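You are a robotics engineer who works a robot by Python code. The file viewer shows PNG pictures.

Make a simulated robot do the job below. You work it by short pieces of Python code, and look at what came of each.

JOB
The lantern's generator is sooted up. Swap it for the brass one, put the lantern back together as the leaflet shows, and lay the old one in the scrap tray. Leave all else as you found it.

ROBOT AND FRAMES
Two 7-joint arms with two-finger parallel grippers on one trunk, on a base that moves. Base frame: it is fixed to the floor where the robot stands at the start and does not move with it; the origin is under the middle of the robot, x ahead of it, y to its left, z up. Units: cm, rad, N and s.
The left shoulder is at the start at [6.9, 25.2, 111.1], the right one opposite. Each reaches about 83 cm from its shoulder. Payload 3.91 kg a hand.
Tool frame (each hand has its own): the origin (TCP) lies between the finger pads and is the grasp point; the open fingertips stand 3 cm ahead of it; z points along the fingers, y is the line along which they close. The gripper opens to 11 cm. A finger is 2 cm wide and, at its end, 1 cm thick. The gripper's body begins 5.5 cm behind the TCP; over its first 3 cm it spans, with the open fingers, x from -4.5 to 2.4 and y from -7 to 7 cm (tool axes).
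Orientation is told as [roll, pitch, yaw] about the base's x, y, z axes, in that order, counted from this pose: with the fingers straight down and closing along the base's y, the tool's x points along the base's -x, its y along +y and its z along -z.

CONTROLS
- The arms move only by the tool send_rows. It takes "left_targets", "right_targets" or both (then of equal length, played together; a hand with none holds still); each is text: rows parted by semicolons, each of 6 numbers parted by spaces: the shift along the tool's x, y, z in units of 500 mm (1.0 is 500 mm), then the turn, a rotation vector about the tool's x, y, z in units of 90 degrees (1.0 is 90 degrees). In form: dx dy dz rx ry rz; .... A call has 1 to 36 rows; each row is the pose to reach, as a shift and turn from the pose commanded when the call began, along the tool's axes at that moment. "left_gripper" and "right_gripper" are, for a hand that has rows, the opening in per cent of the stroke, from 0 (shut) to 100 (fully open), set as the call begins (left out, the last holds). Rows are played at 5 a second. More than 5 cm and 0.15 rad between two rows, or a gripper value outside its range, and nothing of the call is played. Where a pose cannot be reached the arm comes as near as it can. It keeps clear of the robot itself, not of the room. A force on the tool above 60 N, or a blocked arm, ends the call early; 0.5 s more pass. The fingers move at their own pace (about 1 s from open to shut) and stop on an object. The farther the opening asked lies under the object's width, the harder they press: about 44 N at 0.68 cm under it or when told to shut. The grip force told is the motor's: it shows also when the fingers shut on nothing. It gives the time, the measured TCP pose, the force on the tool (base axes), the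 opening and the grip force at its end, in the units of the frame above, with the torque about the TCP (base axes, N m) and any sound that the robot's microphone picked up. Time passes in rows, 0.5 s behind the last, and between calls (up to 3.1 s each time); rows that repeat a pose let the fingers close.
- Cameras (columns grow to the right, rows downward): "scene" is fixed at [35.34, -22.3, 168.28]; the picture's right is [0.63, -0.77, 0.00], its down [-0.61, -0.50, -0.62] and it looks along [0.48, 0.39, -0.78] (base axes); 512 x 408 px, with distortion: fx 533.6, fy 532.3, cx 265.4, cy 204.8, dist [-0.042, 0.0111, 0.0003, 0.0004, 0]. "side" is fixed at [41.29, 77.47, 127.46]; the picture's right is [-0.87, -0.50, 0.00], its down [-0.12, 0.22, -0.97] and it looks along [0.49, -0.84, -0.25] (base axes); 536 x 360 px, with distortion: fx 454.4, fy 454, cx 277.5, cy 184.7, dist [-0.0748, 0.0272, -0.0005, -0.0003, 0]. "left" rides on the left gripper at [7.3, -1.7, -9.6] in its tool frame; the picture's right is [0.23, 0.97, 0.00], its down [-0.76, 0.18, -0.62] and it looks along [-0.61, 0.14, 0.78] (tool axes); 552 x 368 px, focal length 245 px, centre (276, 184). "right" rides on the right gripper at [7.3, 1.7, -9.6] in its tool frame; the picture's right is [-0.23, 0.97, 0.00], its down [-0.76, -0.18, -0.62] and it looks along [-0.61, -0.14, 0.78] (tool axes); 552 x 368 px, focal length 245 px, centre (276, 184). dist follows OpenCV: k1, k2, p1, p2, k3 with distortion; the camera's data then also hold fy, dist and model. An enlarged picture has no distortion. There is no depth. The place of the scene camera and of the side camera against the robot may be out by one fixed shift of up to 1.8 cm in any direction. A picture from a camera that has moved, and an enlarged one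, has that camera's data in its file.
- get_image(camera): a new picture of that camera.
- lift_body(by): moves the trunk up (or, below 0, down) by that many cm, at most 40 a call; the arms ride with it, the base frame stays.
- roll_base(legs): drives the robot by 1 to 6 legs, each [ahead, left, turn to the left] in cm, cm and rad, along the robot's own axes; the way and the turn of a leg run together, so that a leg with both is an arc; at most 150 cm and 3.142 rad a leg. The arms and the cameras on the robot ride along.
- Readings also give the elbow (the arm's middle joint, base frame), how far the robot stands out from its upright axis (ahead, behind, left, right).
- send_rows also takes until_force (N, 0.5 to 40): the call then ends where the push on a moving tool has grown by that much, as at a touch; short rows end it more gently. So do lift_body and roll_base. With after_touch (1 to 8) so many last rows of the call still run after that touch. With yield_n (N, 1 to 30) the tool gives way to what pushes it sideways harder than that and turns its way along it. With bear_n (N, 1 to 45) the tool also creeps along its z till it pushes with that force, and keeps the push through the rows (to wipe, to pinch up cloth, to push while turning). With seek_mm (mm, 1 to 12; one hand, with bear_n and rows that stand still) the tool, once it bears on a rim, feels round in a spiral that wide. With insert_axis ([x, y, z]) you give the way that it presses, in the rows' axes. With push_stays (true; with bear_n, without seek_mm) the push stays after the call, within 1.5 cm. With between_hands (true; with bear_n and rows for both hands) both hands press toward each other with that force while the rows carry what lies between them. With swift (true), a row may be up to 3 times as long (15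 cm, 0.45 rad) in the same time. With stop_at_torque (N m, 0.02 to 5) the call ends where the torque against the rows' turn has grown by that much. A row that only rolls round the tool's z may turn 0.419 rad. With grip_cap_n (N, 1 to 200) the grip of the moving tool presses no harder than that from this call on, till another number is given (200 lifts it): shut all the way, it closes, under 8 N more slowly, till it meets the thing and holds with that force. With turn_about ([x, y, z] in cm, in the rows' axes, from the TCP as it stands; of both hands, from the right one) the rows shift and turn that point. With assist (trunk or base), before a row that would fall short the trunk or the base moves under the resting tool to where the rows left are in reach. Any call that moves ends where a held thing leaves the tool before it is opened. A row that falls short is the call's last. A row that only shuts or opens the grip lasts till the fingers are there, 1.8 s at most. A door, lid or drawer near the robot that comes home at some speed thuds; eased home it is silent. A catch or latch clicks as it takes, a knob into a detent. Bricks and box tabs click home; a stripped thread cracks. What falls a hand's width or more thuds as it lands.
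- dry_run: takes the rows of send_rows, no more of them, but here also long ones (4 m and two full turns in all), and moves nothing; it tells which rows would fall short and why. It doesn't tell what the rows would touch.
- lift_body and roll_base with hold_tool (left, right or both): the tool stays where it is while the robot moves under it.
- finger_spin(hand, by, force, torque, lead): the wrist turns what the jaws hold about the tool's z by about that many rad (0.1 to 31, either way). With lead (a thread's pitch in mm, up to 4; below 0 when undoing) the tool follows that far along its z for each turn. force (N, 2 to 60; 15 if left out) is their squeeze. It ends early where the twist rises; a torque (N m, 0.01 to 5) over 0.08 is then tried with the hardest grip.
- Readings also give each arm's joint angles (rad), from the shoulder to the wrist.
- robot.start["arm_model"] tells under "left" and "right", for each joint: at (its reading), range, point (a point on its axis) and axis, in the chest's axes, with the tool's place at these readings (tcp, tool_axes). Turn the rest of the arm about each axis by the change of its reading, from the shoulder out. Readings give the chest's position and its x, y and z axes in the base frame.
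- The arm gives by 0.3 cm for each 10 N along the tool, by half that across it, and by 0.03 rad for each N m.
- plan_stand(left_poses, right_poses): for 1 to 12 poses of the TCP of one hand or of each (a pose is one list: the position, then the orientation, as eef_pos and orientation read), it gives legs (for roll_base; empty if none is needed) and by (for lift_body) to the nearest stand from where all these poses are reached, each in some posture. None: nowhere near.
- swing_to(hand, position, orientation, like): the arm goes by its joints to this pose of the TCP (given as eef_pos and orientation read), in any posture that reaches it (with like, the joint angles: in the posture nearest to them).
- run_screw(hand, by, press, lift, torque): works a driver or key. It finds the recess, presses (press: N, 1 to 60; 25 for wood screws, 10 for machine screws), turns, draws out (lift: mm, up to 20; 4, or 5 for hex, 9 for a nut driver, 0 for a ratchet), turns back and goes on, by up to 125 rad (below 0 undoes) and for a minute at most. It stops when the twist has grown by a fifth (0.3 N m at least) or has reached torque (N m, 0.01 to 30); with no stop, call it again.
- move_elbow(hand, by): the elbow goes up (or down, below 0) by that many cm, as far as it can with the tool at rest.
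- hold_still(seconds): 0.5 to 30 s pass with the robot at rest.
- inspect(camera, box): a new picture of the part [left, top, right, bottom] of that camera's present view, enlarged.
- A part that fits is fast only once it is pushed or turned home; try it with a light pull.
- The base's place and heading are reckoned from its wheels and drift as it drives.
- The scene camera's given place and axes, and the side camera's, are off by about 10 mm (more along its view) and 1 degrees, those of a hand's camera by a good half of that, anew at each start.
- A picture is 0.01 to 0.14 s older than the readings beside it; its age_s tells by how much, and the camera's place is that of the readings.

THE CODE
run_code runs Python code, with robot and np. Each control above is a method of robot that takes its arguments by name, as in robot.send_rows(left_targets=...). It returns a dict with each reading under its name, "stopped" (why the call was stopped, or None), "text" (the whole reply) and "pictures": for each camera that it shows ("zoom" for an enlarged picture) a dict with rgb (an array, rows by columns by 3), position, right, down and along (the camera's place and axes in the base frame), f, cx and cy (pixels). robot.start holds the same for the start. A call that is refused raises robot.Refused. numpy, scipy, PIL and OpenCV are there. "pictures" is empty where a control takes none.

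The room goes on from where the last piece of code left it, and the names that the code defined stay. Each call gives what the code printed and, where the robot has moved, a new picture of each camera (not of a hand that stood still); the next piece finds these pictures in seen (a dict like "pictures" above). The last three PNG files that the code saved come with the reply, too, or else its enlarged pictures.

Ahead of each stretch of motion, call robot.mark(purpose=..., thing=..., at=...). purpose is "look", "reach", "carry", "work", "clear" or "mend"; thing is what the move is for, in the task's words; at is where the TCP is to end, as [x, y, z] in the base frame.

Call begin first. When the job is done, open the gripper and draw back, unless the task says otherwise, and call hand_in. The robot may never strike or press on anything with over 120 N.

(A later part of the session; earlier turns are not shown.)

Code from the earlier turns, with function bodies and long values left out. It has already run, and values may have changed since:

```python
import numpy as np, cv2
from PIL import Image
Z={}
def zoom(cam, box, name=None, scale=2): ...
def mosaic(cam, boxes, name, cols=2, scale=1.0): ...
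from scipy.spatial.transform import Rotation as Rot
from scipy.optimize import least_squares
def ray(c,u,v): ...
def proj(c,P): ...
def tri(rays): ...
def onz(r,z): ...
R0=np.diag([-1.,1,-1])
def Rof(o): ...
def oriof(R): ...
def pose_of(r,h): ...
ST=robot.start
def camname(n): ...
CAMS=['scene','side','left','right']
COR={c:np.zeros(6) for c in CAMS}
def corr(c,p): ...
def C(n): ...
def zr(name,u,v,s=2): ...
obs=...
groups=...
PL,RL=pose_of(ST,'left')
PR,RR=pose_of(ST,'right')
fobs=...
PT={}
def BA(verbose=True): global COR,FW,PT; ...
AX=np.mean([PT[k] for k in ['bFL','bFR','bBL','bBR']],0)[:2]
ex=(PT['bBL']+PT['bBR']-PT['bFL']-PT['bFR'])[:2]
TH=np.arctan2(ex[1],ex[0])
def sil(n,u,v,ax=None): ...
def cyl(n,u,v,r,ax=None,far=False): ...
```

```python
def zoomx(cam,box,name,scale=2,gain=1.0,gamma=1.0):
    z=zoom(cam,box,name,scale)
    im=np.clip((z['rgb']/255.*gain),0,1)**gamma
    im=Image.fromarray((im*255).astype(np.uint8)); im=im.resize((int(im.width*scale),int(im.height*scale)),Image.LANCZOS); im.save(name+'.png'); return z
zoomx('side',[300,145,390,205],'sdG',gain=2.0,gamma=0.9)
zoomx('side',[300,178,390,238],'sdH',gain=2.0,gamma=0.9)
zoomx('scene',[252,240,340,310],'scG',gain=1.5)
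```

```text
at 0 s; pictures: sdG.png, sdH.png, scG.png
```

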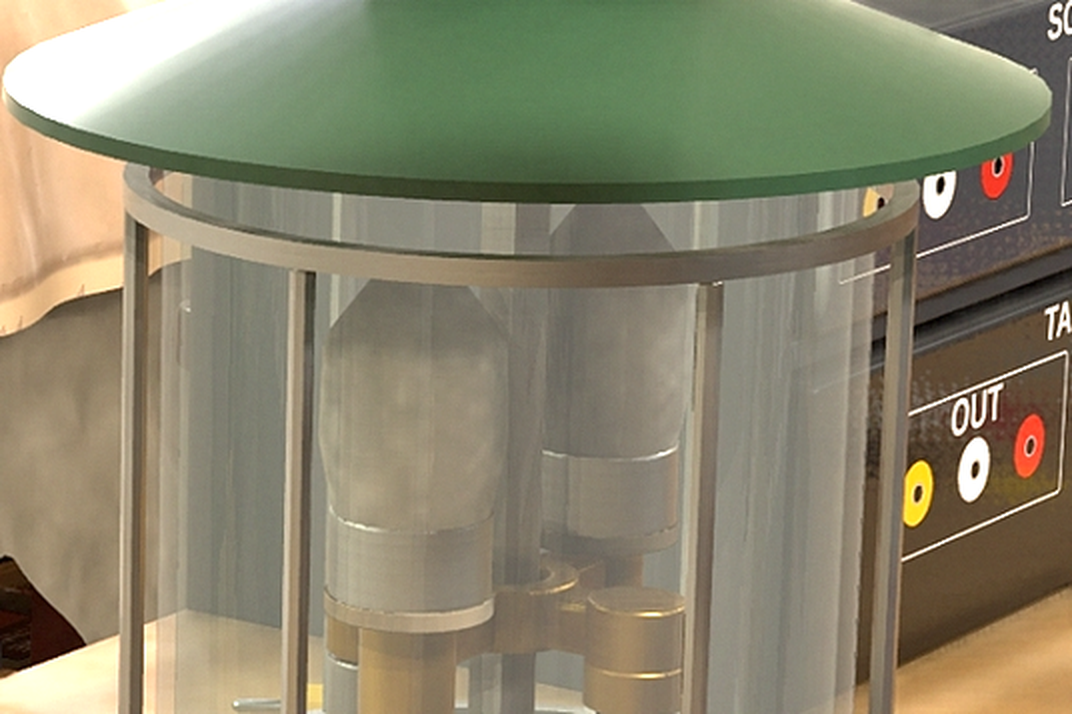

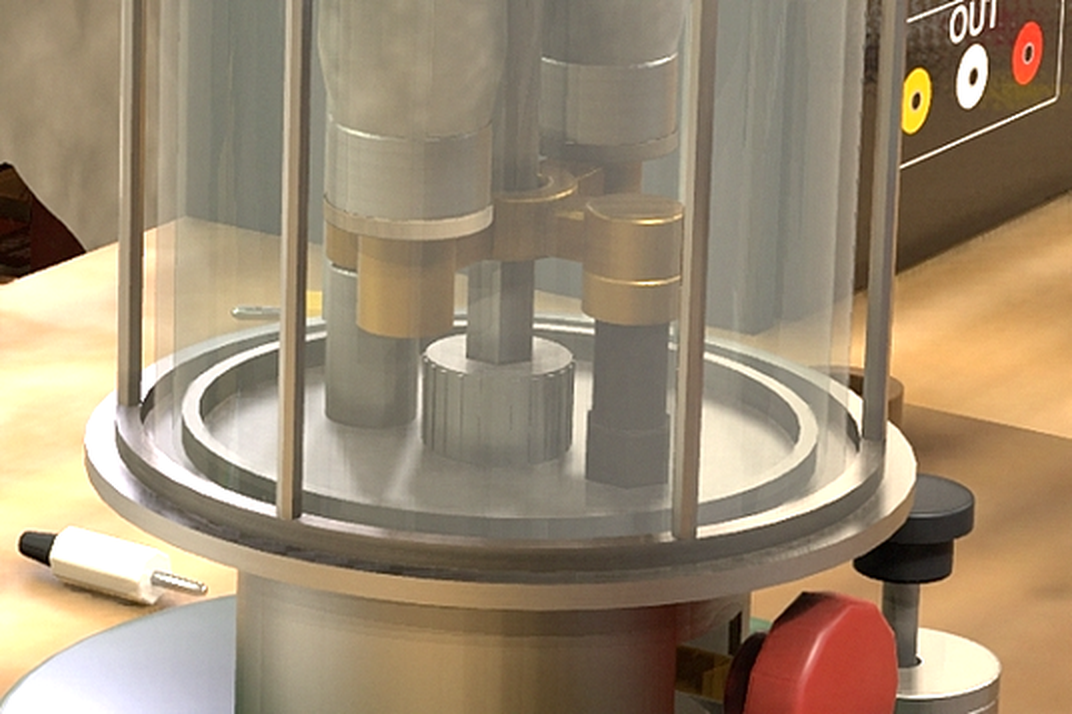

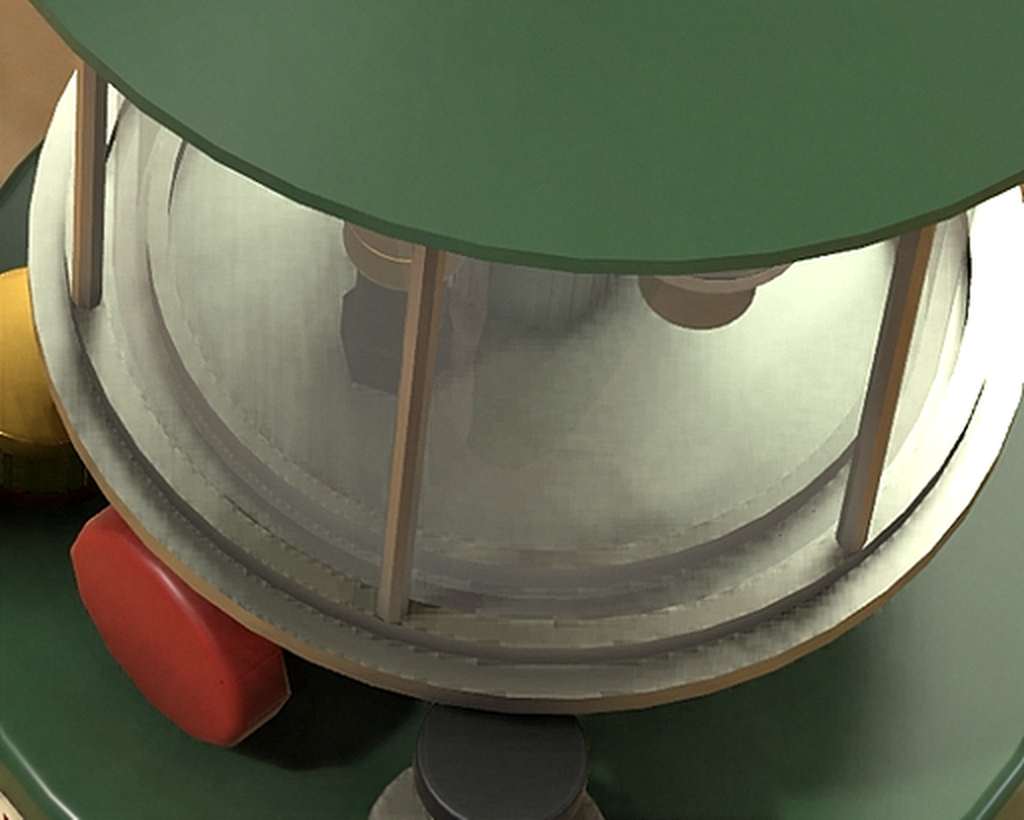

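```python
for lab,n,u,v in [('globeL','sdG',161,400),('globeR','sdG',868,300),('globeLi','sdG',188,400),('globeLb','sdH',156,350),('globeRb','sdH',855,330),('ringIn L','sdG',149,176),('ringL','sdG',124,180),('ringR','sdG',920,200),
  ('mantL L','sdG',320,400),('mantL R','sdG',510,400),('collarL','sdH',328,150),('collarR','sdH',492,150),('cupL','sdH',358,300),('cupR','sdH',454,300),('sockL','sdH',585,240),('sockR','sdH',683,240),('hubR','sdH',578,183),('m2R','sdH',678,90)]:
    print(lab,sil(n,u,v))
print('bars',[cyl('sdH',u,v,5.92) for u,v in [(289,518),(685,537)]],[cyl('scG',u,v,5.92) for u,v in [(87,300),(391,615),(852,542)]])
print('top ring front top/bottom',cyl('sdG',520,257,6.07),cyl('sdG',520,286,6.07),'brim',cyl('sdG',520,183,7.95),cyl('sdG',520,202,7.95))
print('bottom ring',cyl('sdH',500,555,6.07),cyl('sdH',500,578,6.07),'plate',cyl('sdH',500,590,6.55),cyl('sdH',500,609,6.55),'inner ring',cyl('sdH',500,520,5.02),cyl('sdH',500,540,5.02))
e1=np.array([np.cos(TH),np.sin(TH)]); e2=np.array([-np.sin(TH),np.cos(TH)])
def T2B(a,b,z=None):
    p=AX+a*e1+b*e2
    return p if z is None else np.array([p[0],p[1],z])
def B2T(P): 
    d=np.array(P)[:2]-AX; return np.array([d@e1,d@e2]+list(P[2:]))
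# offsets of generator etc along table axes
for lab,u,v,dirv in [('gen',632,360,e1),('sock',634,240,e1),('air',371,380,e1),('cupL',406,300,e2),('collarL',410,150,e2),('collarR',609,90,e2)]:
    o,d=zr('sdH',u,v); t=np.linalg.solve(np.c_[d[:2],-dirv],AX-o[:2]); print(lab,t[1],o[2]+t[0]*d[2])
G0=T2B(-2.2,0); ML=T2B(0,3.2)
print('gen hex bottom/top',cyl('sdH',628,488,0.7,G0),cyl('sdH',628,430,0.7,G0),'sock bottom',cyl('sdH',632,325,0.8,G0),'mid',cyl('sdH',632,283,0.8,G0),'top',cyl('sdH',634,221,0.8,G0))
print('cup bottom',cyl('sdH',406,338,0.75,ML),'cap flange',cyl('sdH',408,240,1.3,ML),cyl('sdH',408,222,1.3,ML),'collar top',cyl('sdH',410,139,1.25,ML),'mantle shoulder',cyl('sdG',415,345,1.4,ML),'top',sil('sdG',415,275,ML))
print('hub',cyl('sdH',515,260,1.1),cyl('sdH',515,203,1.1))
TZ=86.25
for lab,n,u,v,z in [('tray bFL','sdT',870,510,TZ),('tray bBL','sdT',295,432,TZ),('table corner','lF2',498,100,TZ),('edge1','rF1',0,140,TZ),('edge2','rF2',1100,62,TZ),('edge3','sdD',1070,222,TZ),('sockt','rA',361,631,88.1),('genbase','rA',375,456,86.7),('genbase','sdD',254,356,86.7)]:
    P=onz(zr(n,u,v),z); print(lab,P,B2T(P))
for k in ['peg','pin1','pin2','pin3','gen','brdFL','brdFR','brdBL','brdBR','r1a','r1d','LBL','LBR','LTL','plFL','plBR']: print(k,B2T(PT[k]))
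```

```text
globeL [ -5.52 106.7 ]
globeR [  5.31 108.62]
globeLi [ -5.1 106.7]
globeLb [ -5.51 101.03]
globeRb [  5.45 101.83]
ringIn L [ -5.77 110.29]
ringL [ -6.15 110.23]
ringR [  6.01 110.23]
mantL L [ -3.03 106.71]
mantL R [ -0.08 106.78]
collarL [ -2.85 104.38]
collarR [ -0.28 104.45]
cupL [ -2.32 101.91]
cupR [ -0.8  101.95]
sockL [  1.22 103.03]
sockR [  2.74 103.11]
hubR [  1.08 103.96]
m2R [  2.56 105.55]
bars [array([80.39, 99.94]), array([140.33, 100.  ])] [array([141.83, 100.15]), array([-159.1 ,   99.94]), array([-99.01,  99.98])]
top ring front top/bottom [112.26 110.42] [112.39 109.99] brim [112.01 111.89] [112.07 111.62]
bottom ring [112.79  99.88] [112.9   99.52] plate [112.9   99.51] [112.99  99.21] inner ring [112.7  100.06] [112.82  99.74]
gen -2.3390416980189253 101.46213369258794
sock -2.288557233750506 103.40868946848195
air 2.4725222119303245 100.14114221323064
cupL 2.895730212858925 102.68249300581061
collarL 2.9057371529810205 105.0896928347183
collarR -2.964983671561956 104.81816344712924
gen hex bottom/top [122.28  99.56] [119.28 100.52] sock bottom [117.96 102.26] mid [116.11 102.94] top [115.56 103.93]
cup bottom [127.28 102.38] cap flange [120.76 104.11] [120.42 104.39] collar top [120.42 105.68] mantle shoulder [119.2 108.6] top [  0.11 109.35]
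hub [119.28 102.98] [117.7  103.91]
tray bFL [ 44.44 -83.55  86.25] [-14.25 -86.55  86.25]
tray bBL [ 58.84 -84.28  86.25] [  0.09 -84.97  86.25]
table corner [62.76 46.44 86.25] [-16.91  44.7   86.25]
edge1 [ 46.16 -56.36  86.25] [-16.89 -59.43  86.25]
edge2 [59.68 27.68 86.25] [-16.96  25.68  86.25]
edge3 [ 42.08 -74.62  86.25] [-18.   -78.11  86.25]
sockt [ 80.03 -40.15  88.1 ] [ 13.97 -38.02  88.1 ]
genbase [ 70.18 -35.79  86.7 ] [  3.55 -35.29  86.7 ]
genbase [ 69.84 -35.95  86.7 ] [  3.23 -35.5   86.7 ]
peg [ -2.33 -15.97  88.19]
pin1 [ 14.01 -15.97  88.09]
pin2 [ 14.06 -23.31  88.09]
pin3 [ 14.04 -30.71  88.08]
gen [  3.11 -35.07  90.05]
brdFL [-14.35 -12.03  86.69]
brdFR [-14.35 -41.65  86.69]
brdBL [ 17.8  -12.07  86.69]
brdBR [ 17.81 -41.8   86.69]
r1a [ 5.95 25.35 87.23]
r1d [13.87 24.47 87.23]
LBL [16.77 34.21 86.42]
LBR [16.76 -7.52 86.41]
LTL [ 31.76  34.23 112.27]
plFL [-9.97  9.91 86.82]
plBR [ 9.91 -9.88 86.83]
at 0 s; pictures: none, as the robot has not moved
```

```python
AM=robot.start['arm_model']
def fk(h,q,chest=None,full=False):
    m=AM[h]; R=np.eye(3); t=np.zeros(3); pts=[]; axs=[]
    for i in range(7):
        p=np.array(m['point'][i]); a=np.array(m['axis'][i]); a=a/np.linalg.norm(a)
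        pts.append(R@p+t); axs.append(R@a)
        Ri=Rot.from_rotvec(a*(q[i]-m['at'][i])).as_matrix()
        t=R@(p-Ri@p)+t; R=R@Ri
    P=R@np.array(m['tcp'])+t; Q=R@np.array(m['tool_axes']).T
    pts=np.array(pts); axs=np.array(axs)
    if chest is not None:
        cp,cR=chest; P=cR@P+cp; Q=cR@Q; pts=pts@cR.T+cp; axs=axs@cR.T
    return (P,Q,pts,axs) if full else (P,Q)
def chest_of(r): return np.array(r['chest position']), np.array(r['chest axes']).T
for h in ['left','right']:
    P,Q,pts,_=fk(h,ST[h+'_joint angles'],chest_of(ST),True); print(P,oriof(Q),pts[[1,3,5]])
q=np.array(AM['left']['at'])
for e in [0.035,0.2,0.4,0.8,1.5,2.5]:
    q[3]=e; pts=fk('left',q,None,True)[2]; print(e,np.linalg.norm(pts[5]-pts[1]))
def Rt(az,tilt,up=True):
    # tool z: tilt (deg) from straight down towards table azimuth az (deg); camera on the far/top side if up
    R=Rot.from_euler('z',TH+np.radians(az)).as_matrix()@Rot.from_euler('y',-np.radians(tilt)).as_matrix()@R0
    return R@np.diag([-1.,-1,1]) if up else R
def pl(P,R): return [float(x) for x in list(P)+list(oriof(R))]
Lp=[pl(T2B(0,0,117.3),Rt(-30,0)),pl(T2B(0,0,125),Rt(-30,0)),pl(T2B(-7.7,0,108),Rt(0,90)),pl(T2B(-7.7,0,127),Rt(0,90)),pl(T2B(0,2,103),Rt(-90,90))]
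Rp=[pl(T2B(0,0,119.5),Rt(30,0)),pl(T2B(0,0,124),Rt(30,0)),pl(T2B(-5.3,0,131),Rt(90,0)),pl(T2B(3,-35,91),Rt(0,50)),pl(T2B(10,-28,90),Rt(30,0))]
print(robot.plan_stand(left_poses=Lp,right_poses=Rp))
print(robot.plan_stand(right_poses=Rp[:2]))
```

```text
[ 52.11  17.26 115.19] [-0. -0.  0.] [[  6.9   25.23 111.15]
 [ 34.28  40.02 123.31]
 [ 52.08  17.26 134.19]]
[ 40.96 -13.85 116.78] [-0. -0. -0.] [[  6.9  -25.17 111.15]
 [ 34.72 -40.5  121.53]
 [ 40.94 -13.83 135.77]]
0.035 64.10177800068026
0.2 64.28612927303095
0.4 63.924333165219856
0.8 61.29771759124633
1.5 50.95100624896771
2.5 25.98775815788158
code17:26: UserWarning: Gimbal lock detected. Setting third angle to zero since it is not possible to uniquely determine all angles.
  Lp=[pl(T2B(0,0,117.3),Rt(-30,0)),pl(T2B(0,0,125),Rt(-30,0)),pl(T2B(-7.7,0,108),Rt(0,90)),pl(T2B(-7.7,0,127),Rt(0,90)),pl(T2B(0,2,103),Rt(-90,90))]
{'stopped': None, 'text': 'legs: [[22.5, 0.0, 0.0]]\nby: 10.0', 'legs': [[22.5, 0.0, 0.0]], 'by': 10.0, 'pictures': {}}
{'stopped': None, 'text': 'legs: [[30.0, 7.5, 0.0]]\nby: 0.0', 'legs': [[30.0, 7.5, 0.0]], 'by': 0.0, 'pictures': {}}
at 0 s; pictures: scene, side
```

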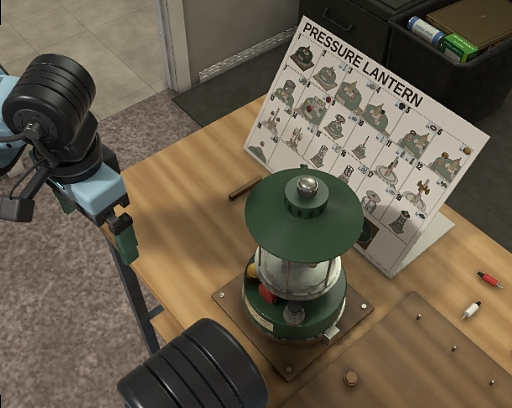

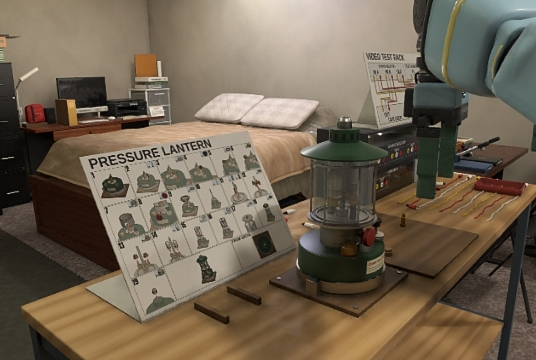

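```python
robot.mark(purpose='reach',thing='lantern top nut',at=[72.3,-0.4,119.5])
r=robot.lift_body(by=12)
print(r['text']); LAST=r
```

```text
time_s: 2.1
left_eef_pos: [52.39, 17.29, 127.01]
left_orientation: [-0.003, -0.001, 0.001]
left_contact_force: [0.0, -0.1, 0.3]
left_wrist_torque: [-0.02, 0.01, 0.0]
left_opening: 10.98
left_grasp_force: 0.1
left_joint angles: [2.04, 0.44, -1.278, 1.267, -1.461, 2.012, -2.255]
left_elbow: [32.2, 36.88, 132.49]
right_eef_pos: [41.14, -13.95, 128.57]
right_orientation: [0.0, 0.001, 0.0]
right_contact_force: [0.2, 0.0, 0.0]
right_wrist_torque: [0.0, 0.0, 0.01]
right_opening: 10.99
right_grasp_force: 0.0
right_joint angles: [2.075, 0.522, -1.213, 1.698, -1.23, 2.019, -1.841]
right_elbow: [31.04, -39.46, 133.24]
trunk travel left (down, up): [-49.5, 1.9]
robot x, y, heading: [-0.27, -0.02, -0.002]
stands out: [57.5, 28.0, 44.5, 46.8]
chest position: [0.33, -0.01, 124.37]
chest axes: [[0.9757, 0.0, -0.2189], [0.0, 1.0, 0.0], [0.2189, 0.0, 0.9757]]
at 2 s; pictures: scene, right, left, side
```

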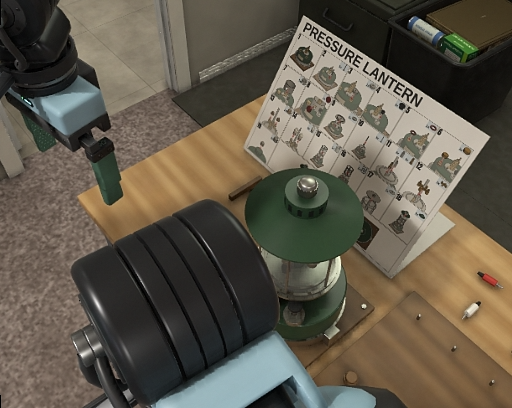

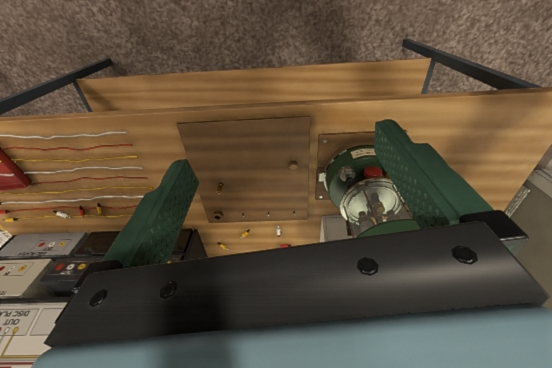

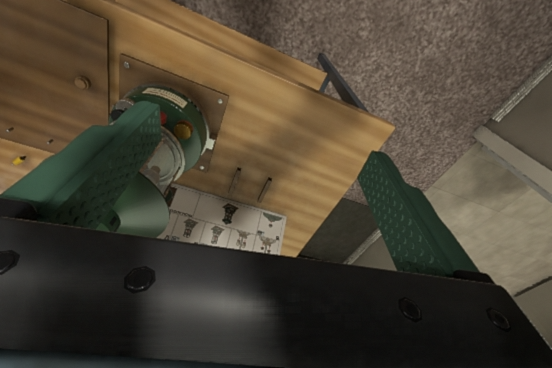

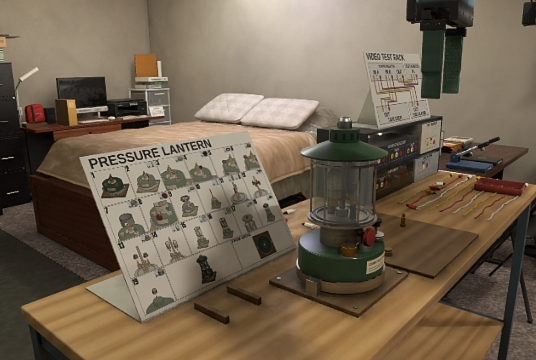

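```python
zoom('right',[165,105,385,260],'rC')
zoom('left',[0,30,300,230],'lC')
zoom('side',[400,20,536,110],'sdF2')
```

```text
at 2 s; pictures: rC.png, lC.png, sdF2.png
```

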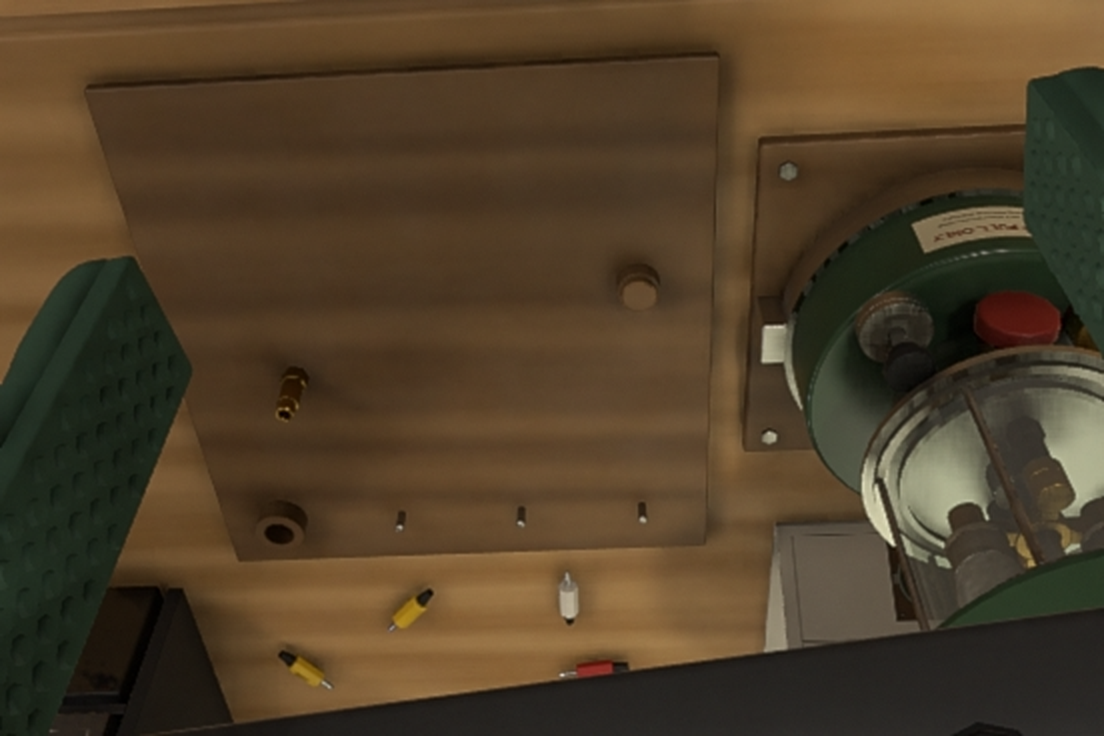

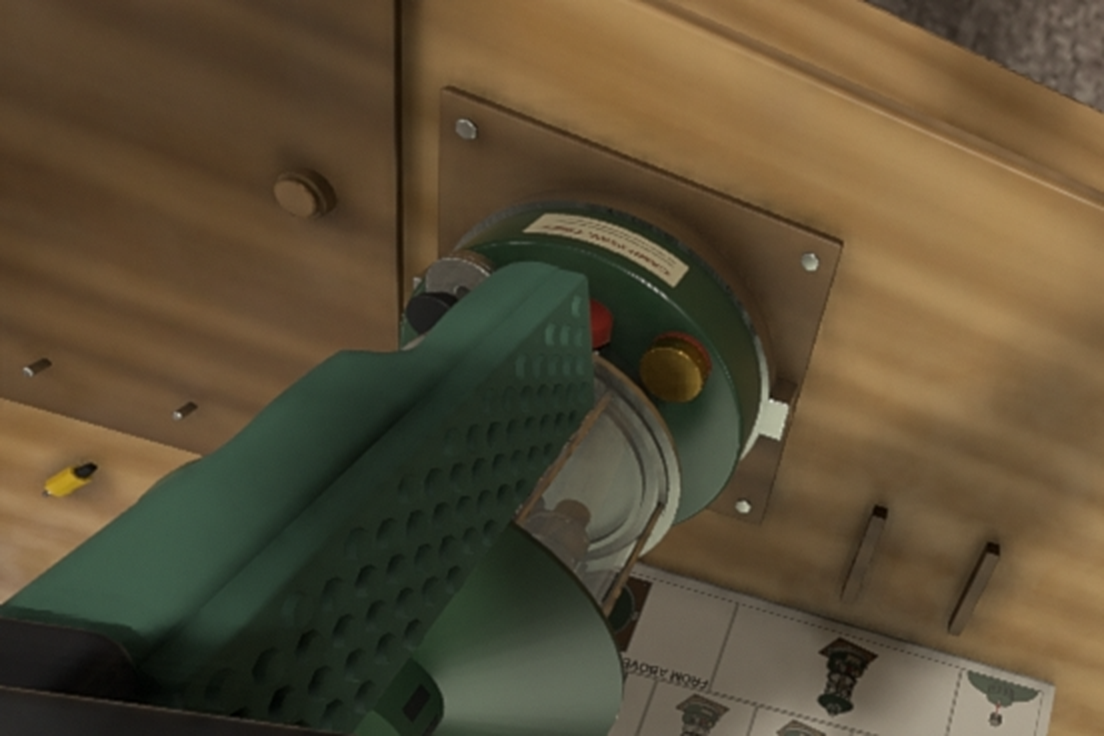

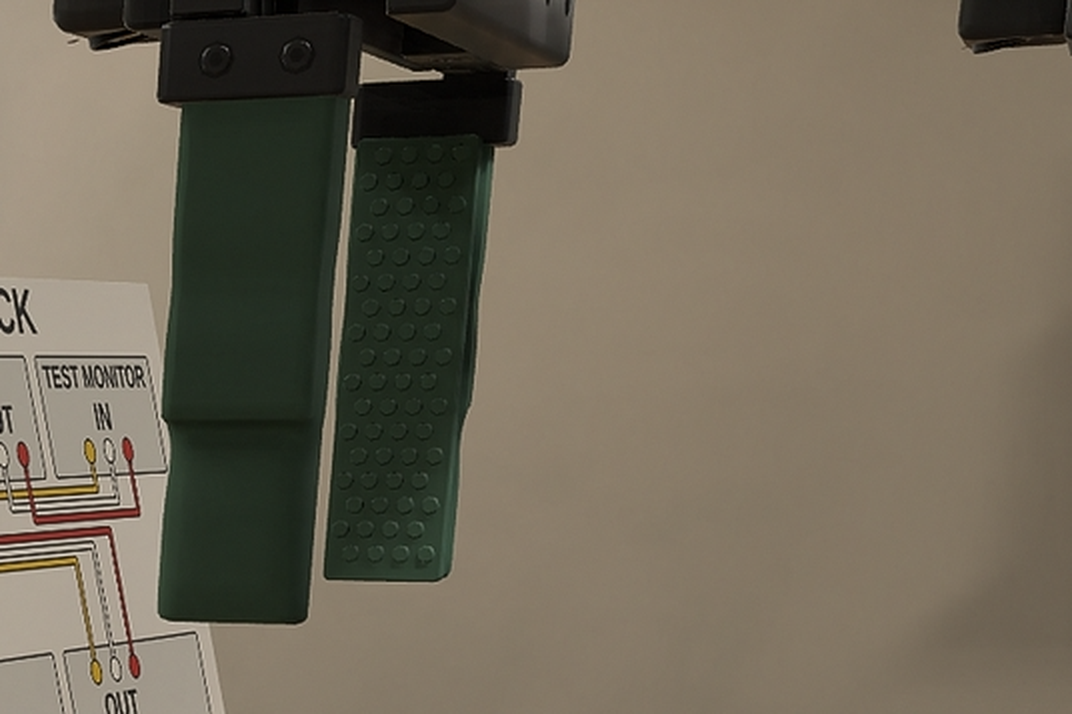

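```python
zoom('right',[0,45,240,205],'rD')
zoom('right',[340,25,552,165],'rE')
zoom('scene',[10,80,150,215],'scF2')
print(onz(zr('side' and 'sdT',870,510),86.25))
```

```text
[ 44.44 -83.55  86.25]
at 2 s; pictures: rD.png, rE.png, scF2.png
```

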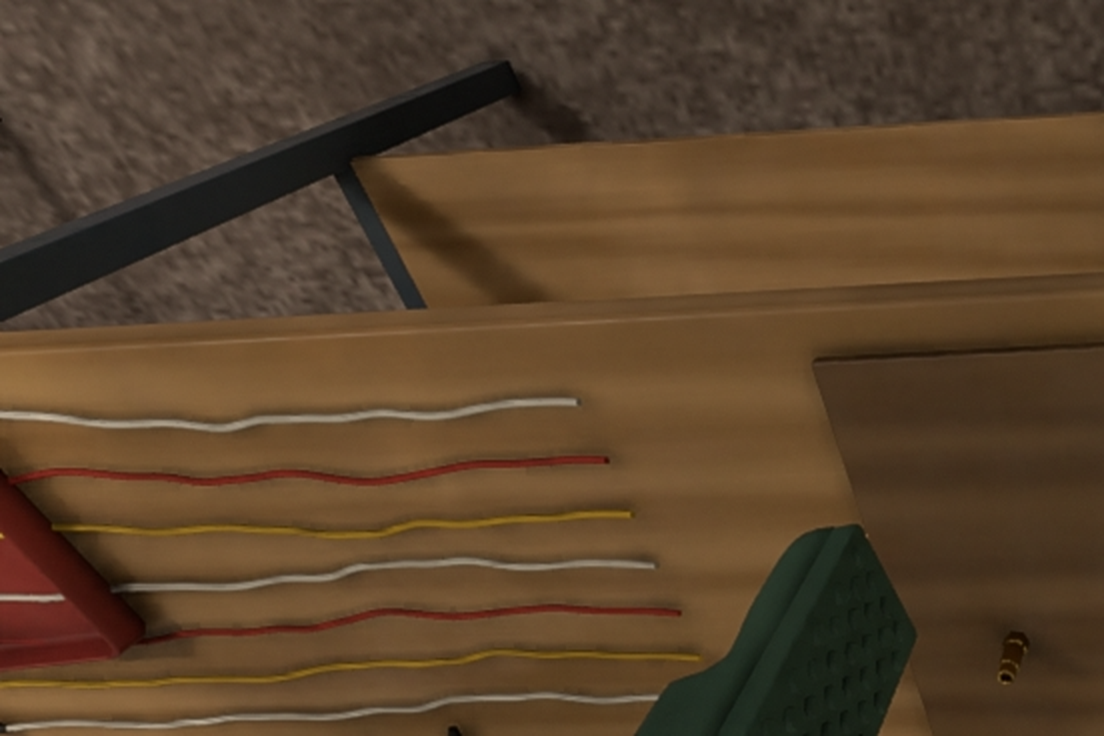

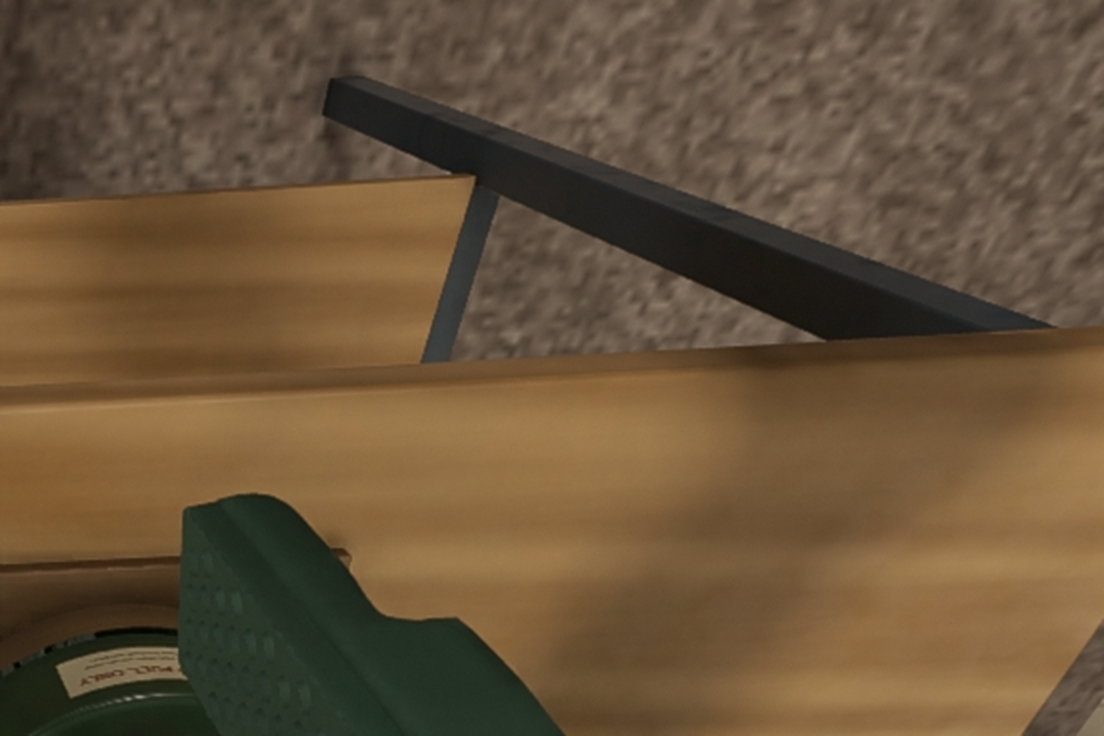

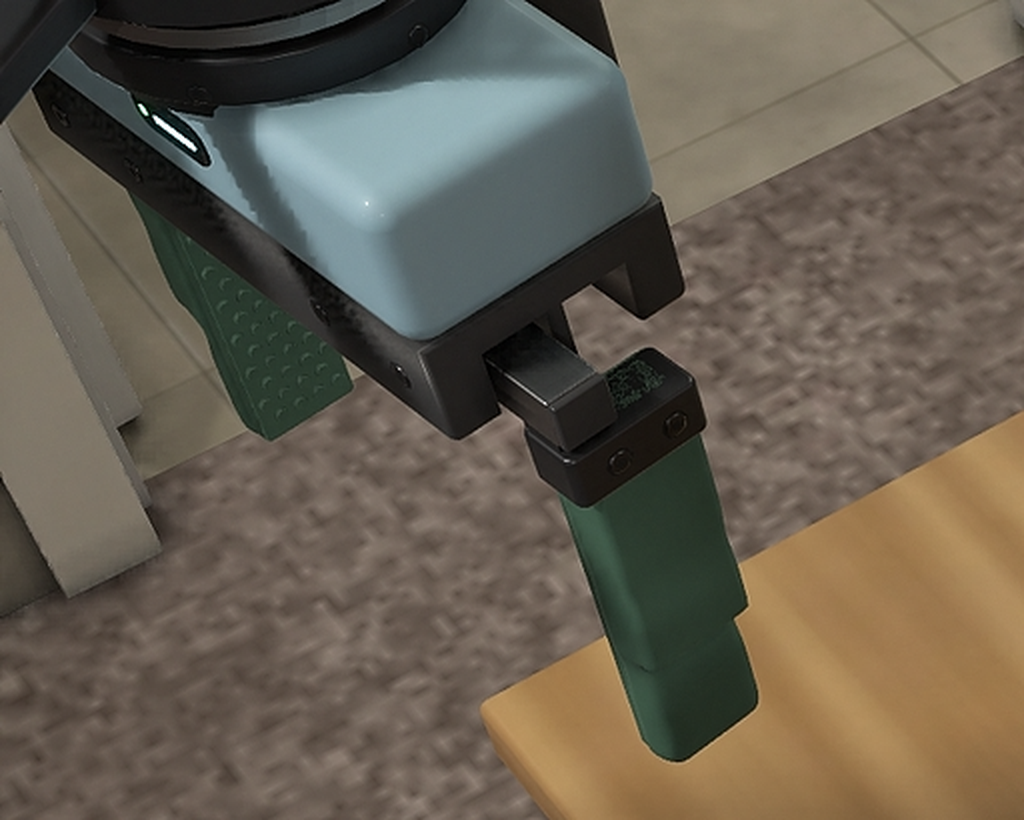

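```python
def add(pic,d):
    for k,(u,v) in d.items(): obs.setdefault(k,[]).append((pic,u,v))
add('rC',{'bFR':(788,172),'bBR':(769,438),'peg':(639,293),'brdFL':(719,57),'brdFR':(85,90),'brdBL':(705,544),'brdBR':(238,561),'gen':(284,415),'pin1':(644,520),'pin2':(521,524),'pin3':(400,528),'lab1':(924,253),'lab2':(912,225),'plBR':(744,450)})
add('lC',{'bFR':(465,130),'bFL':(810,262),'bBL':(743,507),'peg':(293,196),'pin2':(178,415),'pin3':(28,373),'plFL':(843,243),'plBL':(760,522),'lab1':(523,231),'lab2':(543,213),'lab3':(690,268),'LBL':(1054,683)})
add('rD',{'wW':(579,403),'wR':(608,460),'wY':(633,515),'wW2':(655,566),'wR2':(681,613),'brdFR':(812,363),'gen':(1006,679)})
obs['plFR']=[a for a in obs['plFR'] if a[0]!='lA']
PL,RL=pose_of(LAST,'left')
fobs+=[('sdF2',324,578,PL,RL,5.49,-1,-1),('sdF2',441,581,PL,RL,5.49,1,-1),('scF2',270,441,PL,RL,5.49,1,1),('scF2',352,390,PL,RL,5.49,-1,1)]
BA()
AX=np.mean([PT[k] for k in ['bFL','bFR','bBL','bBR']],0)[:2]; print(AX)
for n,u,v in [('rD',508,62),('rD',520,92),('rE',330,79),('rE',322,113)]: print(B2T(onz(zr(n,u,v),0)))
for z in [20,25,30]: print(z,B2T(onz(zr('rD',352,158),z)),B2T(onz(zr('rE',475,177),z)))
```

```text
scene [ 1.17  0.91 -1.74] [ 0.12  0.33 -1.51]
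side [ 0.75 -0.77 -0.72] [-1.01 -1.03  0.11]
left [0.27 0.07 1.33] [-0.09  0.81  0.33]
right [ 0.01 -0.1  -0.01] [ 0.52 -0.09 -0.5 ]
w [0.96 2.99] cost 91.0401572312189
bFL [65.59  9.62 86.39] [0.1  0.08 0.11]
bFR [62.83 -7.6  86.39] [0.1  0.1  0.11]
bBL [82.88  6.91 86.36] [0.17 0.12 0.12]
bBR [ 80.05 -10.43  86.38] [0.15 0.12 0.12]
peg [ 67.91 -16.08  87.22] [0.12 0.12 0.12]
brdFL [ 56.41 -10.1   85.79] [0.11 0.11 0.13]
brdFR [ 51.58 -39.98  85.76] [0.13 0.18 0.14]
brdBL [ 88.83 -15.48  85.77] [0.21 0.15 0.14]
brdBR [ 83.78 -45.33  85.77] [0.29 0.26 0.14]
gen [ 70.42 -36.38  88.96] [0.16 0.19 0.15]
pin1 [ 84.6  -18.76  86.85] [0.17 0.15 0.16]
pin2 [ 83.4  -26.2   86.85] [0.17 0.16 0.16]
pin3 [ 82.2  -33.68  86.85] [0.18 0.17 0.16]
plFL [64.38 11.19 85.95] [0.1  0.08 0.12]
plFR [61.3  -8.67 85.96] [0.11 0.1  0.12]
plBL [84.42  8.09 85.94] [0.18 0.12 0.12]
plBR [ 81.18 -11.97  85.94] [0.17 0.13 0.12]
LTL [110.75  29.02 111.95] [0.25 0.17 0.16]
LTR [103.63 -13.33 111.93] [0.22 0.17 0.16]
LBL [95.57 31.49 85.43] [0.22 0.15 0.16]
LBR [ 88.63 -10.67  85.41] [0.2  0.17 0.17]
r1a [83.08 24.23 86.32] [0.15 0.11 0.13]
r1b [82.93 23.33 86.33] [0.15 0.11 0.13]
r1c [91.1  22.96 86.32] [0.18 0.12 0.13]
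r1d [90.94 22.06 86.32] [0.18 0.12 0.13]
wW [ 51.22 -53.08  85.14] [0.16 0.28 0.19]
wR [ 54.52 -53.59  85.14] [0.17 0.28 0.19]
wY [ 57.86 -54.2   85.14] [0.18 0.29 0.19]
wW2 [ 61.15 -54.82  85.15] [0.19 0.3  0.19]
wR2 [ 64.55 -55.19  85.14] [0.2  0.3  0.19]
lab1 [64.63 -2.57 92.84] [0.11 0.09 0.15]
lab2 [64.61 -2.59 90.35] [0.12 0.1  0.17]
lab3 [65.72  4.23 90.24] [0.11 0.1  0.13]
[('bFR', 'lC', [2.0, -4.0]), ('peg', 'rA', [-4.0, 1.0]), ('brdFL', 'sdD', [-4.0, 0.0]), ('pin3', 'lC', [1.0, -4.0]), ('plFR', 'sc1', [-0.0, 4.0]), ('plFR', 'sdC', [-4.0, 0.0]), ('plBL', 'lF1', [-0.0, 4.0]), ('LTL', 'sdL', [0.0, 6.0]), ('f', 'rF1', [4.0, -0.0]), ('f', 'lF2', [-3.0, -4.0]), ('f', 'sdF', [4.0, -3.0]), ('f', 'sdF', [-6.0, -0.0]), ('f', 'scF', [4.0, 6.0]), ('f', 'sdF2', [7.0, -2.0])]
[72.84 -0.37]
[ -15.6  -105.73    0.  ]
[ -12.52 -105.84    0.  ]
[-14.94  41.55   0.  ]
[-12.13  41.5    0.  ]
20 [ -11.14 -112.92   20.  ] [-10.14  46.74  20.  ]
25 [ -12.23 -108.9    25.  ] [-11.27  44.    25.  ]
30 [ -13.31 -104.88   30.  ] [-12.4   41.26  30.  ]
at 2 s; pictures: none, as the robot has not moved
```

```python
import warnings; warnings.filterwarnings('ignore')
def ik(h,P,R,chest,q0,wq=0.02):
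    rg=np.array(AM[h]['range']); q0=np.clip(q0,rg[:,0]+1e-3,rg[:,1]-1e-3)
    def f(q):
        p,Q=fk(h,q,chest); return np.r_[p-P,20*Rot.from_matrix(Q@R.T).as_rotvec(),wq*(q-q0)]
    s=least_squares(f,q0,bounds=(rg[:,0],rg[:,1]),max_nfev=60)
    e=f(s.x); return s.x,np.linalg.norm(e[:3]),np.linalg.norm(e[3:6])/20
def chest_at(a,b,az=0):
    cp,cR=chest_of(LAST); Rz=Rot.from_euler('z',TH+np.radians(az)).as_matrix()
    return T2B(a,b,0)+Rz@np.array([0.6,0,cp[2]]), Rz@cR
def test(h,lst,ch):
    q=np.array(LAST[h+'_joint angles'])
    for lab,p,R in lst:
        best=None
        for q0 in [q,np.r_[q[:6],q[6]+np.pi],np.array([0.8,0.6,-0.8,1.6,-0.8,0.8,0.5])]:
            s=ik(h,T2B(*p),R,ch,q0)
            if best is None or s[1]+20*s[2]<best[1]+20*best[2]-0.05: best=s
        pts=fk(h,best[0],ch,True)[2]
        print('%-12s'%lab,best[0],'err %.2f %.3f'%best[1:],'elbow',B2T(pts[3]).round(0))
Lt=[('hood',(0,0,116.8),Rt(-30,0,False)),('hood up',(0,0,124.5),Rt(-30,0,False)),('cage',(-7.7,0,108),Rt(0,90)),('cage up',(-7.7,0,127),Rt(0,90)),('cage dn',(-14,33,95),Rt(0,90)),('burner',(0,2,103),Rt(-90,90)),('burner up',(0,2,114),Rt(-90,90)),('burner f',(-4.5,0,103),Rt(0,90))]
Rtt=[('nut',(0,0,119),Rt(30,0,False)),('nut up',(0,0,124),Rt(30,0,False)),('globe',(-5.3,0,112),Rt(90,0,False)),('globe up',(-5.3,0,131),Rt(90,0,False)),('globe up45',(-3.7,-3.7,131),Rt(-45,0,False)),('gen',(-4.5,-1.5,102.5),Rt(30,60)),('gen brd',(1,-36,89.5),Rt(10,60)),('nut dn',(10,-28,90),Rt(30,0,False)),('tray',(-8,-90,91),Rt(-50,55))]
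for b0 in [-8]:
    ch=chest_at(-48,b0); print('b0',b0); test('left',Lt,ch); test('right',Rtt,ch)
```

```text
b0 -8
hood         [ 1.87  0.37 -1.32  1.55 -1.5   1.85 -2.47] err 0.00 0.000 elbow [-13.  26. 127.]
hood up      [ 1.99  0.31 -1.26  1.42 -1.43  1.97 -2.5 ] err 0.00 0.000 elbow [-14.  25. 131.]
cage         [ 0.48  0.33 -1.02  2.36 -0.93 -1.34 -2.18] err 0.00 0.000 elbow [-36.  26.  93.]
cage up      [ 2.22  0.4  -1.78  2.51 -2.77  2.01  1.94] err 0.00 0.000 elbow [-16.  27. 137.]
cage dn      [ 0.99  1.48 -1.95  2.17 -1.29 -1.29 -0.72] err 0.00 0.000 elbow [-42.  50. 119.]
burner       [ 1.03  0.75 -1.07  1.54 -0.47  0.9  -1.67] err 0.00 0.000 elbow [-26.  38. 107.]
burner up    [ 1.23  0.83 -1.08  1.7  -0.45  0.82 -1.44] err 0.00 0.000 elbow [-24.  40. 112.]
burner f     [ 0.53  0.39 -1.06  2.18 -0.95 -1.26 -1.97] err 0.00 0.000 elbow [-34.  27.  94.]
nut          [ 1.99 -0.1  -1.4   1.08 -1.47  1.8  -2.46] err 0.00 0.000 elbow [-13. -27. 131.]
nut up       [ 2.08 -0.14 -1.37  0.97 -1.42  1.86 -2.51] err 0.00 0.000 elbow [-14. -26. 134.]
globe        [ 2.12 -0.02 -1.77  1.41 -1.21  1.43  2.95] err 0.00 0.000 elbow [-14. -29. 134.]
globe up     [ 2.4  -0.1  -1.62  1.06 -0.99  1.76  2.77] err 0.00 0.000 elbow [-18. -27. 142.]
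globe up45   [ 2.26 -0.01 -1.42  1.12 -1.19  1.89 -1.13] err 0.00 0.000 elbow [-16. -30. 139.]
gen          [ 1.94  0.15 -2.1   2.08 -2.86  1.19  1.96] err 0.00 0.000 elbow [-12. -36. 127.]
gen brd      [ 0.14  0.15  0.07  2.   -2.78  0.9  -0.21] err 0.00 0.000 elbow [-45. -38.  91.]
nut dn       [ 1.54  0.44 -1.6   1.1  -1.71  1.35 -2.98] err 0.00 0.000 elbow [-15. -45. 116.]
tray         [ 1.18  1.45 -1.65  1.15 -2.84  0.39  1.81] err 0.00 0.000 elbow [-40. -66. 120.]
at 2 s; pictures: none, as the robot has not moved
```

```python
def ik3(h,P,R,chest,q3,seed):
    rg=np.array(AM[h]['range']); idx=[0,1,3,4,5,6]
    def f(x):
        q=np.insert(x,2,q3); p,Q=fk(h,q,chest); return np.r_[p-P,20*Rot.from_matrix(Q@R.T).as_rotvec()]
    s=least_squares(f,np.array(seed,float)[idx],max_nfev=40); q=np.insert(s.x,2,q3); q=(q+np.pi)%(2*np.pi)-np.pi
    return q,np.linalg.norm(s.fun)
def postures(h,p,R,ch,q3s=(-1.8,-1.4,-1.0,-0.6,-0.2)):
    rg=np.array(AM[h]['range'])
    for q3 in q3s:
        q,e=ik3(h,T2B(*p),R,ch,q3,[1.0,0.3,q3,1.8,-0.5,-1,-1])
        if e>0.05: q,e=ik3(h,T2B(*p),R,ch,q3,[1.8,0.3,q3,1.3,-1.4,1.6,-2])
        q2=q.copy(); q2[4]+=np.pi; q2[5]*=-1; q2[6]+=np.pi; q2=(q2+np.pi)%(2*np.pi)-np.pi
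        ok=lambda q:bool(np.all((q>rg[:,0])&(q<rg[:,1])))
        print('   ',q,ok(q),q2[4:],ok(q2),'e%.2f'%e,B2T(fk(h,q,ch,True)[2][3]).round(0))
ch=chest_at(-48,-6)
for lab,p,R in [('cage',(-7.7,0,108.8),Rt(0,90)),('cage up',(-7.7,0,127.5),Rt(0,90)),('cage dn',(-1.7,-21,96),Rt(0,90)),('gen',(-4.5,-1,102.7),Rt(20,60)),('gen brd',(1,-36,89.9),Rt(20,60))]:
    print(lab); postures('right',p,R,ch)
for lab,p,R in [('burner',(0,2,103),Rt(-90,90)),('burner up',(0,2,113),Rt(-90,90)),('globe',(-5.3,0,112.3),Rt(90,0,False)),('globe up',(-5.3,0,131),Rt(90,0,False)),('globe up',(-3.7,3.7,131),Rt(45,0,False))]:
    print(lab); postures('left',p,R,ch)
```

```text
cage
    [ 1.42  0.   -1.8   2.01 -0.41 -2.06 -1.53] False [2.73 2.06 1.61] False e0.00 [-15. -28. 111.]
    [ 0.88  0.02 -1.4   2.01 -0.9  -1.7  -2.01] True [2.25 1.7  1.14] True e0.00 [-25. -29.  98.]
    [ 0.31 -0.21 -1.    2.01 -1.23 -1.12 -2.33] True [1.91 1.12 0.82] True e0.00 [-41. -22.  92.]
    [-0.49 -0.92 -0.6   1.98 -1.52  0.07 -2.67] False [ 1.63 -0.07  0.47] False e2.37 [-56.  -4. 108.]
    [-0.57 -1.34 -0.2   1.82 -1.61  0.8  -2.81] False [ 1.54 -0.8   0.33] False e7.25 [-48.   1. 117.]
cage up
    [ 2.35 -0.07 -1.8   2.12  0.61 -1.96 -1.04] True [-2.53  1.96  2.11] True e0.00 [-17. -26. 141.]
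    [ 1.7  -0.05 -1.4   2.12 -0.11 -2.15 -1.8 ] False [3.03 2.15 1.34] False e0.00 [-12. -27. 121.]
    [ 0.92 -0.36 -1.    2.12 -0.88 -1.7  -2.63] True [2.26 1.7  0.51] True e0.00 [-25. -17. 102.]
    [ 0.49 -0.84 -0.6   2.14  2.35  1.18 -0.16] False [-0.79 -1.18  2.98] False e6.92 [-38.  -5. 104.]
    [ 0.6  -1.29 -0.2   2.07  2.42  1.18 -0.66] False [-0.73 -1.18  2.49] False e12.42 [-39.   1. 117.]
cage dn
    [ 1.14  0.68 -1.8   2.04 -0.78 -1.54 -1.29] True [2.36 1.54 1.85] True e0.00 [-24. -50. 107.]
    [ 0.8   0.69 -1.4   2.04 -0.91 -1.33 -1.48] True [2.23 1.33 1.67] True e0.00 [-30. -50. 101.]
    [ 0.47  0.58 -1.    2.04 -1.01 -1.07 -1.67] True [2.13 1.07 1.48] True e0.00 [-37. -47.  96.]
    [ 0.17  0.32 -0.6   2.04 -1.06 -0.72 -1.93] True [2.08 0.72 1.21] True e0.00 [-45. -40.  92.]
    [-0.04 -0.18 -0.2   2.04 -0.62 -0.25 -2.76] True [2.52 0.25 0.38] True e0.00 [-51. -25.  92.]
gen
    [ 1.61  0.24 -1.8   2.09  0.23 -1.48 -1.46] True [-2.91  1.48  1.68] False e0.00 [-13. -36. 117.]
    [ 1.17  0.25 -1.4   2.09  0.02 -1.54 -1.92] True [-3.12  1.54  1.22] False e0.00 [-18. -37. 105.]
    [ 0.72  0.08 -1.    2.09 -0.21 -1.49 -2.43] True [2.93 1.49 0.71] False e0.00 [-28. -31.  95.]
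    [ 0.2  -0.43 -0.6   2.09 -0.45 -1.23  3.11] False [ 2.69  1.23 -0.03] False e0.00 [-43. -16.  94.]
    [-0.2  -1.29 -0.2   2.07  2.88  0.93 -1.2 ] False [-0.26 -0.93  1.94] False e2.90 [-46.   1. 115.]
gen brd
    [ 1.31  1.17 -1.8   1.95 -0.34 -0.5  -1.41] True [2.8  0.5  1.73] True e0.00 [-32. -61. 116.]
    [ 0.98  1.18 -1.4   1.95 -0.17 -0.47 -1.69] True [2.97 0.47 1.45] False e0.00 [-34. -61. 113.]
    [ 0.66  1.13 -1.    1.95  0.04 -0.46 -2.03] True [-3.1   0.46  1.12] False e0.00 [-37. -60. 110.]
    [ 0.37  0.99 -0.6   1.95  0.32 -0.5  -2.48] True [-2.82  0.5   0.66] True e0.00 [-40. -58. 105.]
    [ 0.18  0.68 -0.2   1.95  0.6  -0.66 -3.07] False [-2.54  0.66  0.07] True e0.00 [-44. -52.  98.]
burner
    [ 1.51  0.76 -1.8   1.54  0.23  0.81 -2.17] True [-2.91 -0.81  0.97] False e0.00 [-21.  40. 116.]
    [ 1.25  0.77 -1.4   1.54 -0.17  0.81 -1.88] True [ 2.97 -0.81  1.26] False e0.00 [-23.  40. 111.]
    [ 0.99  0.69 -1.    1.54 -0.57  0.89 -1.6 ] True [ 2.57 -0.89  1.54] True e0.00 [-25.  38. 105.]
    [ 0.77  0.52 -0.6   1.54 -0.96  1.07 -1.37] True [ 2.19 -1.07  1.77] True e0.00 [-28.  34. 100.]
    [ 0.64  0.23 -0.2   1.54 -1.34  1.38 -1.22] True [ 1.81 -1.38  1.92] True e0.00 [-29.  26.  95.]
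burner up
    [ 1.72  0.83 -1.8   1.7  -2.91 -0.73  1.16] False [ 0.23  0.73 -1.99] True e0.00 [-21.  42. 122.]
    [ 1.43  0.84 -1.4   1.7  -0.17  0.73 -1.67] True [ 2.97 -0.73  1.47] False e0.00 [-22.  42. 116.]
    [ 1.15  0.76 -1.    1.7  -0.57  0.81 -1.37] True [ 2.57 -0.81  1.77] True e0.00 [-24.  40. 110.]
    [ 0.91  0.58 -0.6   1.7  -0.96  1.   -1.12] True [ 2.18 -1.    2.02] True e0.00 [-25.  36. 103.]
    [ 0.77  0.26 -0.2   1.7  -1.33  1.35 -0.95] True [ 1.81 -1.35  2.19] True e0.00 [-26.  27.  98.]
globe
    [ 2.16  0.38 -1.8   1.77  1.89 -1.42  2.9 ] True [-1.25  1.42 -0.24] True e0.00 [-15.  29. 135.]
    [ 1.83  0.39 -1.4   1.77  1.65 -1.75  2.96] True [-1.5   1.75 -0.18] True e0.00 [-14.  29. 126.]
    [ 1.51  0.27 -1.    1.77  1.37 -2.1   2.94] False [-1.77  2.1  -0.2 ] False e0.00 [-14.  26. 116.]
    [ 1.22 -0.01 -0.6   1.77  0.89 -2.48  2.7 ] False [-2.25  2.48 -0.44] False e0.00 [-16.  17. 108.]
    [ 1.03 -0.46 -0.2   1.77  2.81  2.65 -1.39] False [-0.33 -2.65  1.75] False e0.00 [-22.   4. 106.]
globe up
    [ 2.53  0.3  -1.8   1.47  2.26 -1.66  2.69] True [-0.88  1.66 -0.46] True e0.00 [-21.  26. 145.]
    [ 2.25  0.31 -1.4   1.47  2.   -1.9   2.84] True [-1.15  1.9  -0.3 ] True e0.00 [-16.  27. 139.]
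    [ 1.98  0.21 -1.    1.47  1.73 -2.19  2.93] False [-1.41  2.19 -0.21] False e0.00 [-13.  24. 132.]
    [ 1.76 -0.01 -0.6   1.47  1.36 -2.53  2.92] False [-1.78  2.53 -0.22] False e0.00 [-12.  17. 125.]
    [ 1.62 -0.33 -0.2   1.47 -2.65  2.84 -0.73] False [ 0.49 -2.84  2.41] False e0.00 [-14.   8. 121.]
globe up
    [ 2.5   0.38 -1.8   1.47  2.22 -1.7   1.84] True [-0.92  1.7  -1.3 ] True e0.00 [-21.  29. 144.]
    [ 2.23  0.39 -1.4   1.47  1.97 -1.93  1.97] True [-1.17  1.93 -1.17] True e0.00 [-17.  29. 138.]
    [ 1.98  0.29 -1.    1.47 -1.43  2.2  -1.08] False [ 1.71 -2.2   2.06] False e0.00 [-14.  26. 132.]
    [ 1.76  0.08 -0.6   1.47 -1.78  2.52 -1.1 ] False [ 1.36 -2.52  2.05] False e0.00 [-12.  20. 125.]
    [ 1.63 -0.23 -0.2   1.47  0.55 -2.83  1.57] False [-2.59  2.83 -1.57] False e0.00 [-13.  11. 122.]
at 2 s; pictures: none, as the robot has not moved
```

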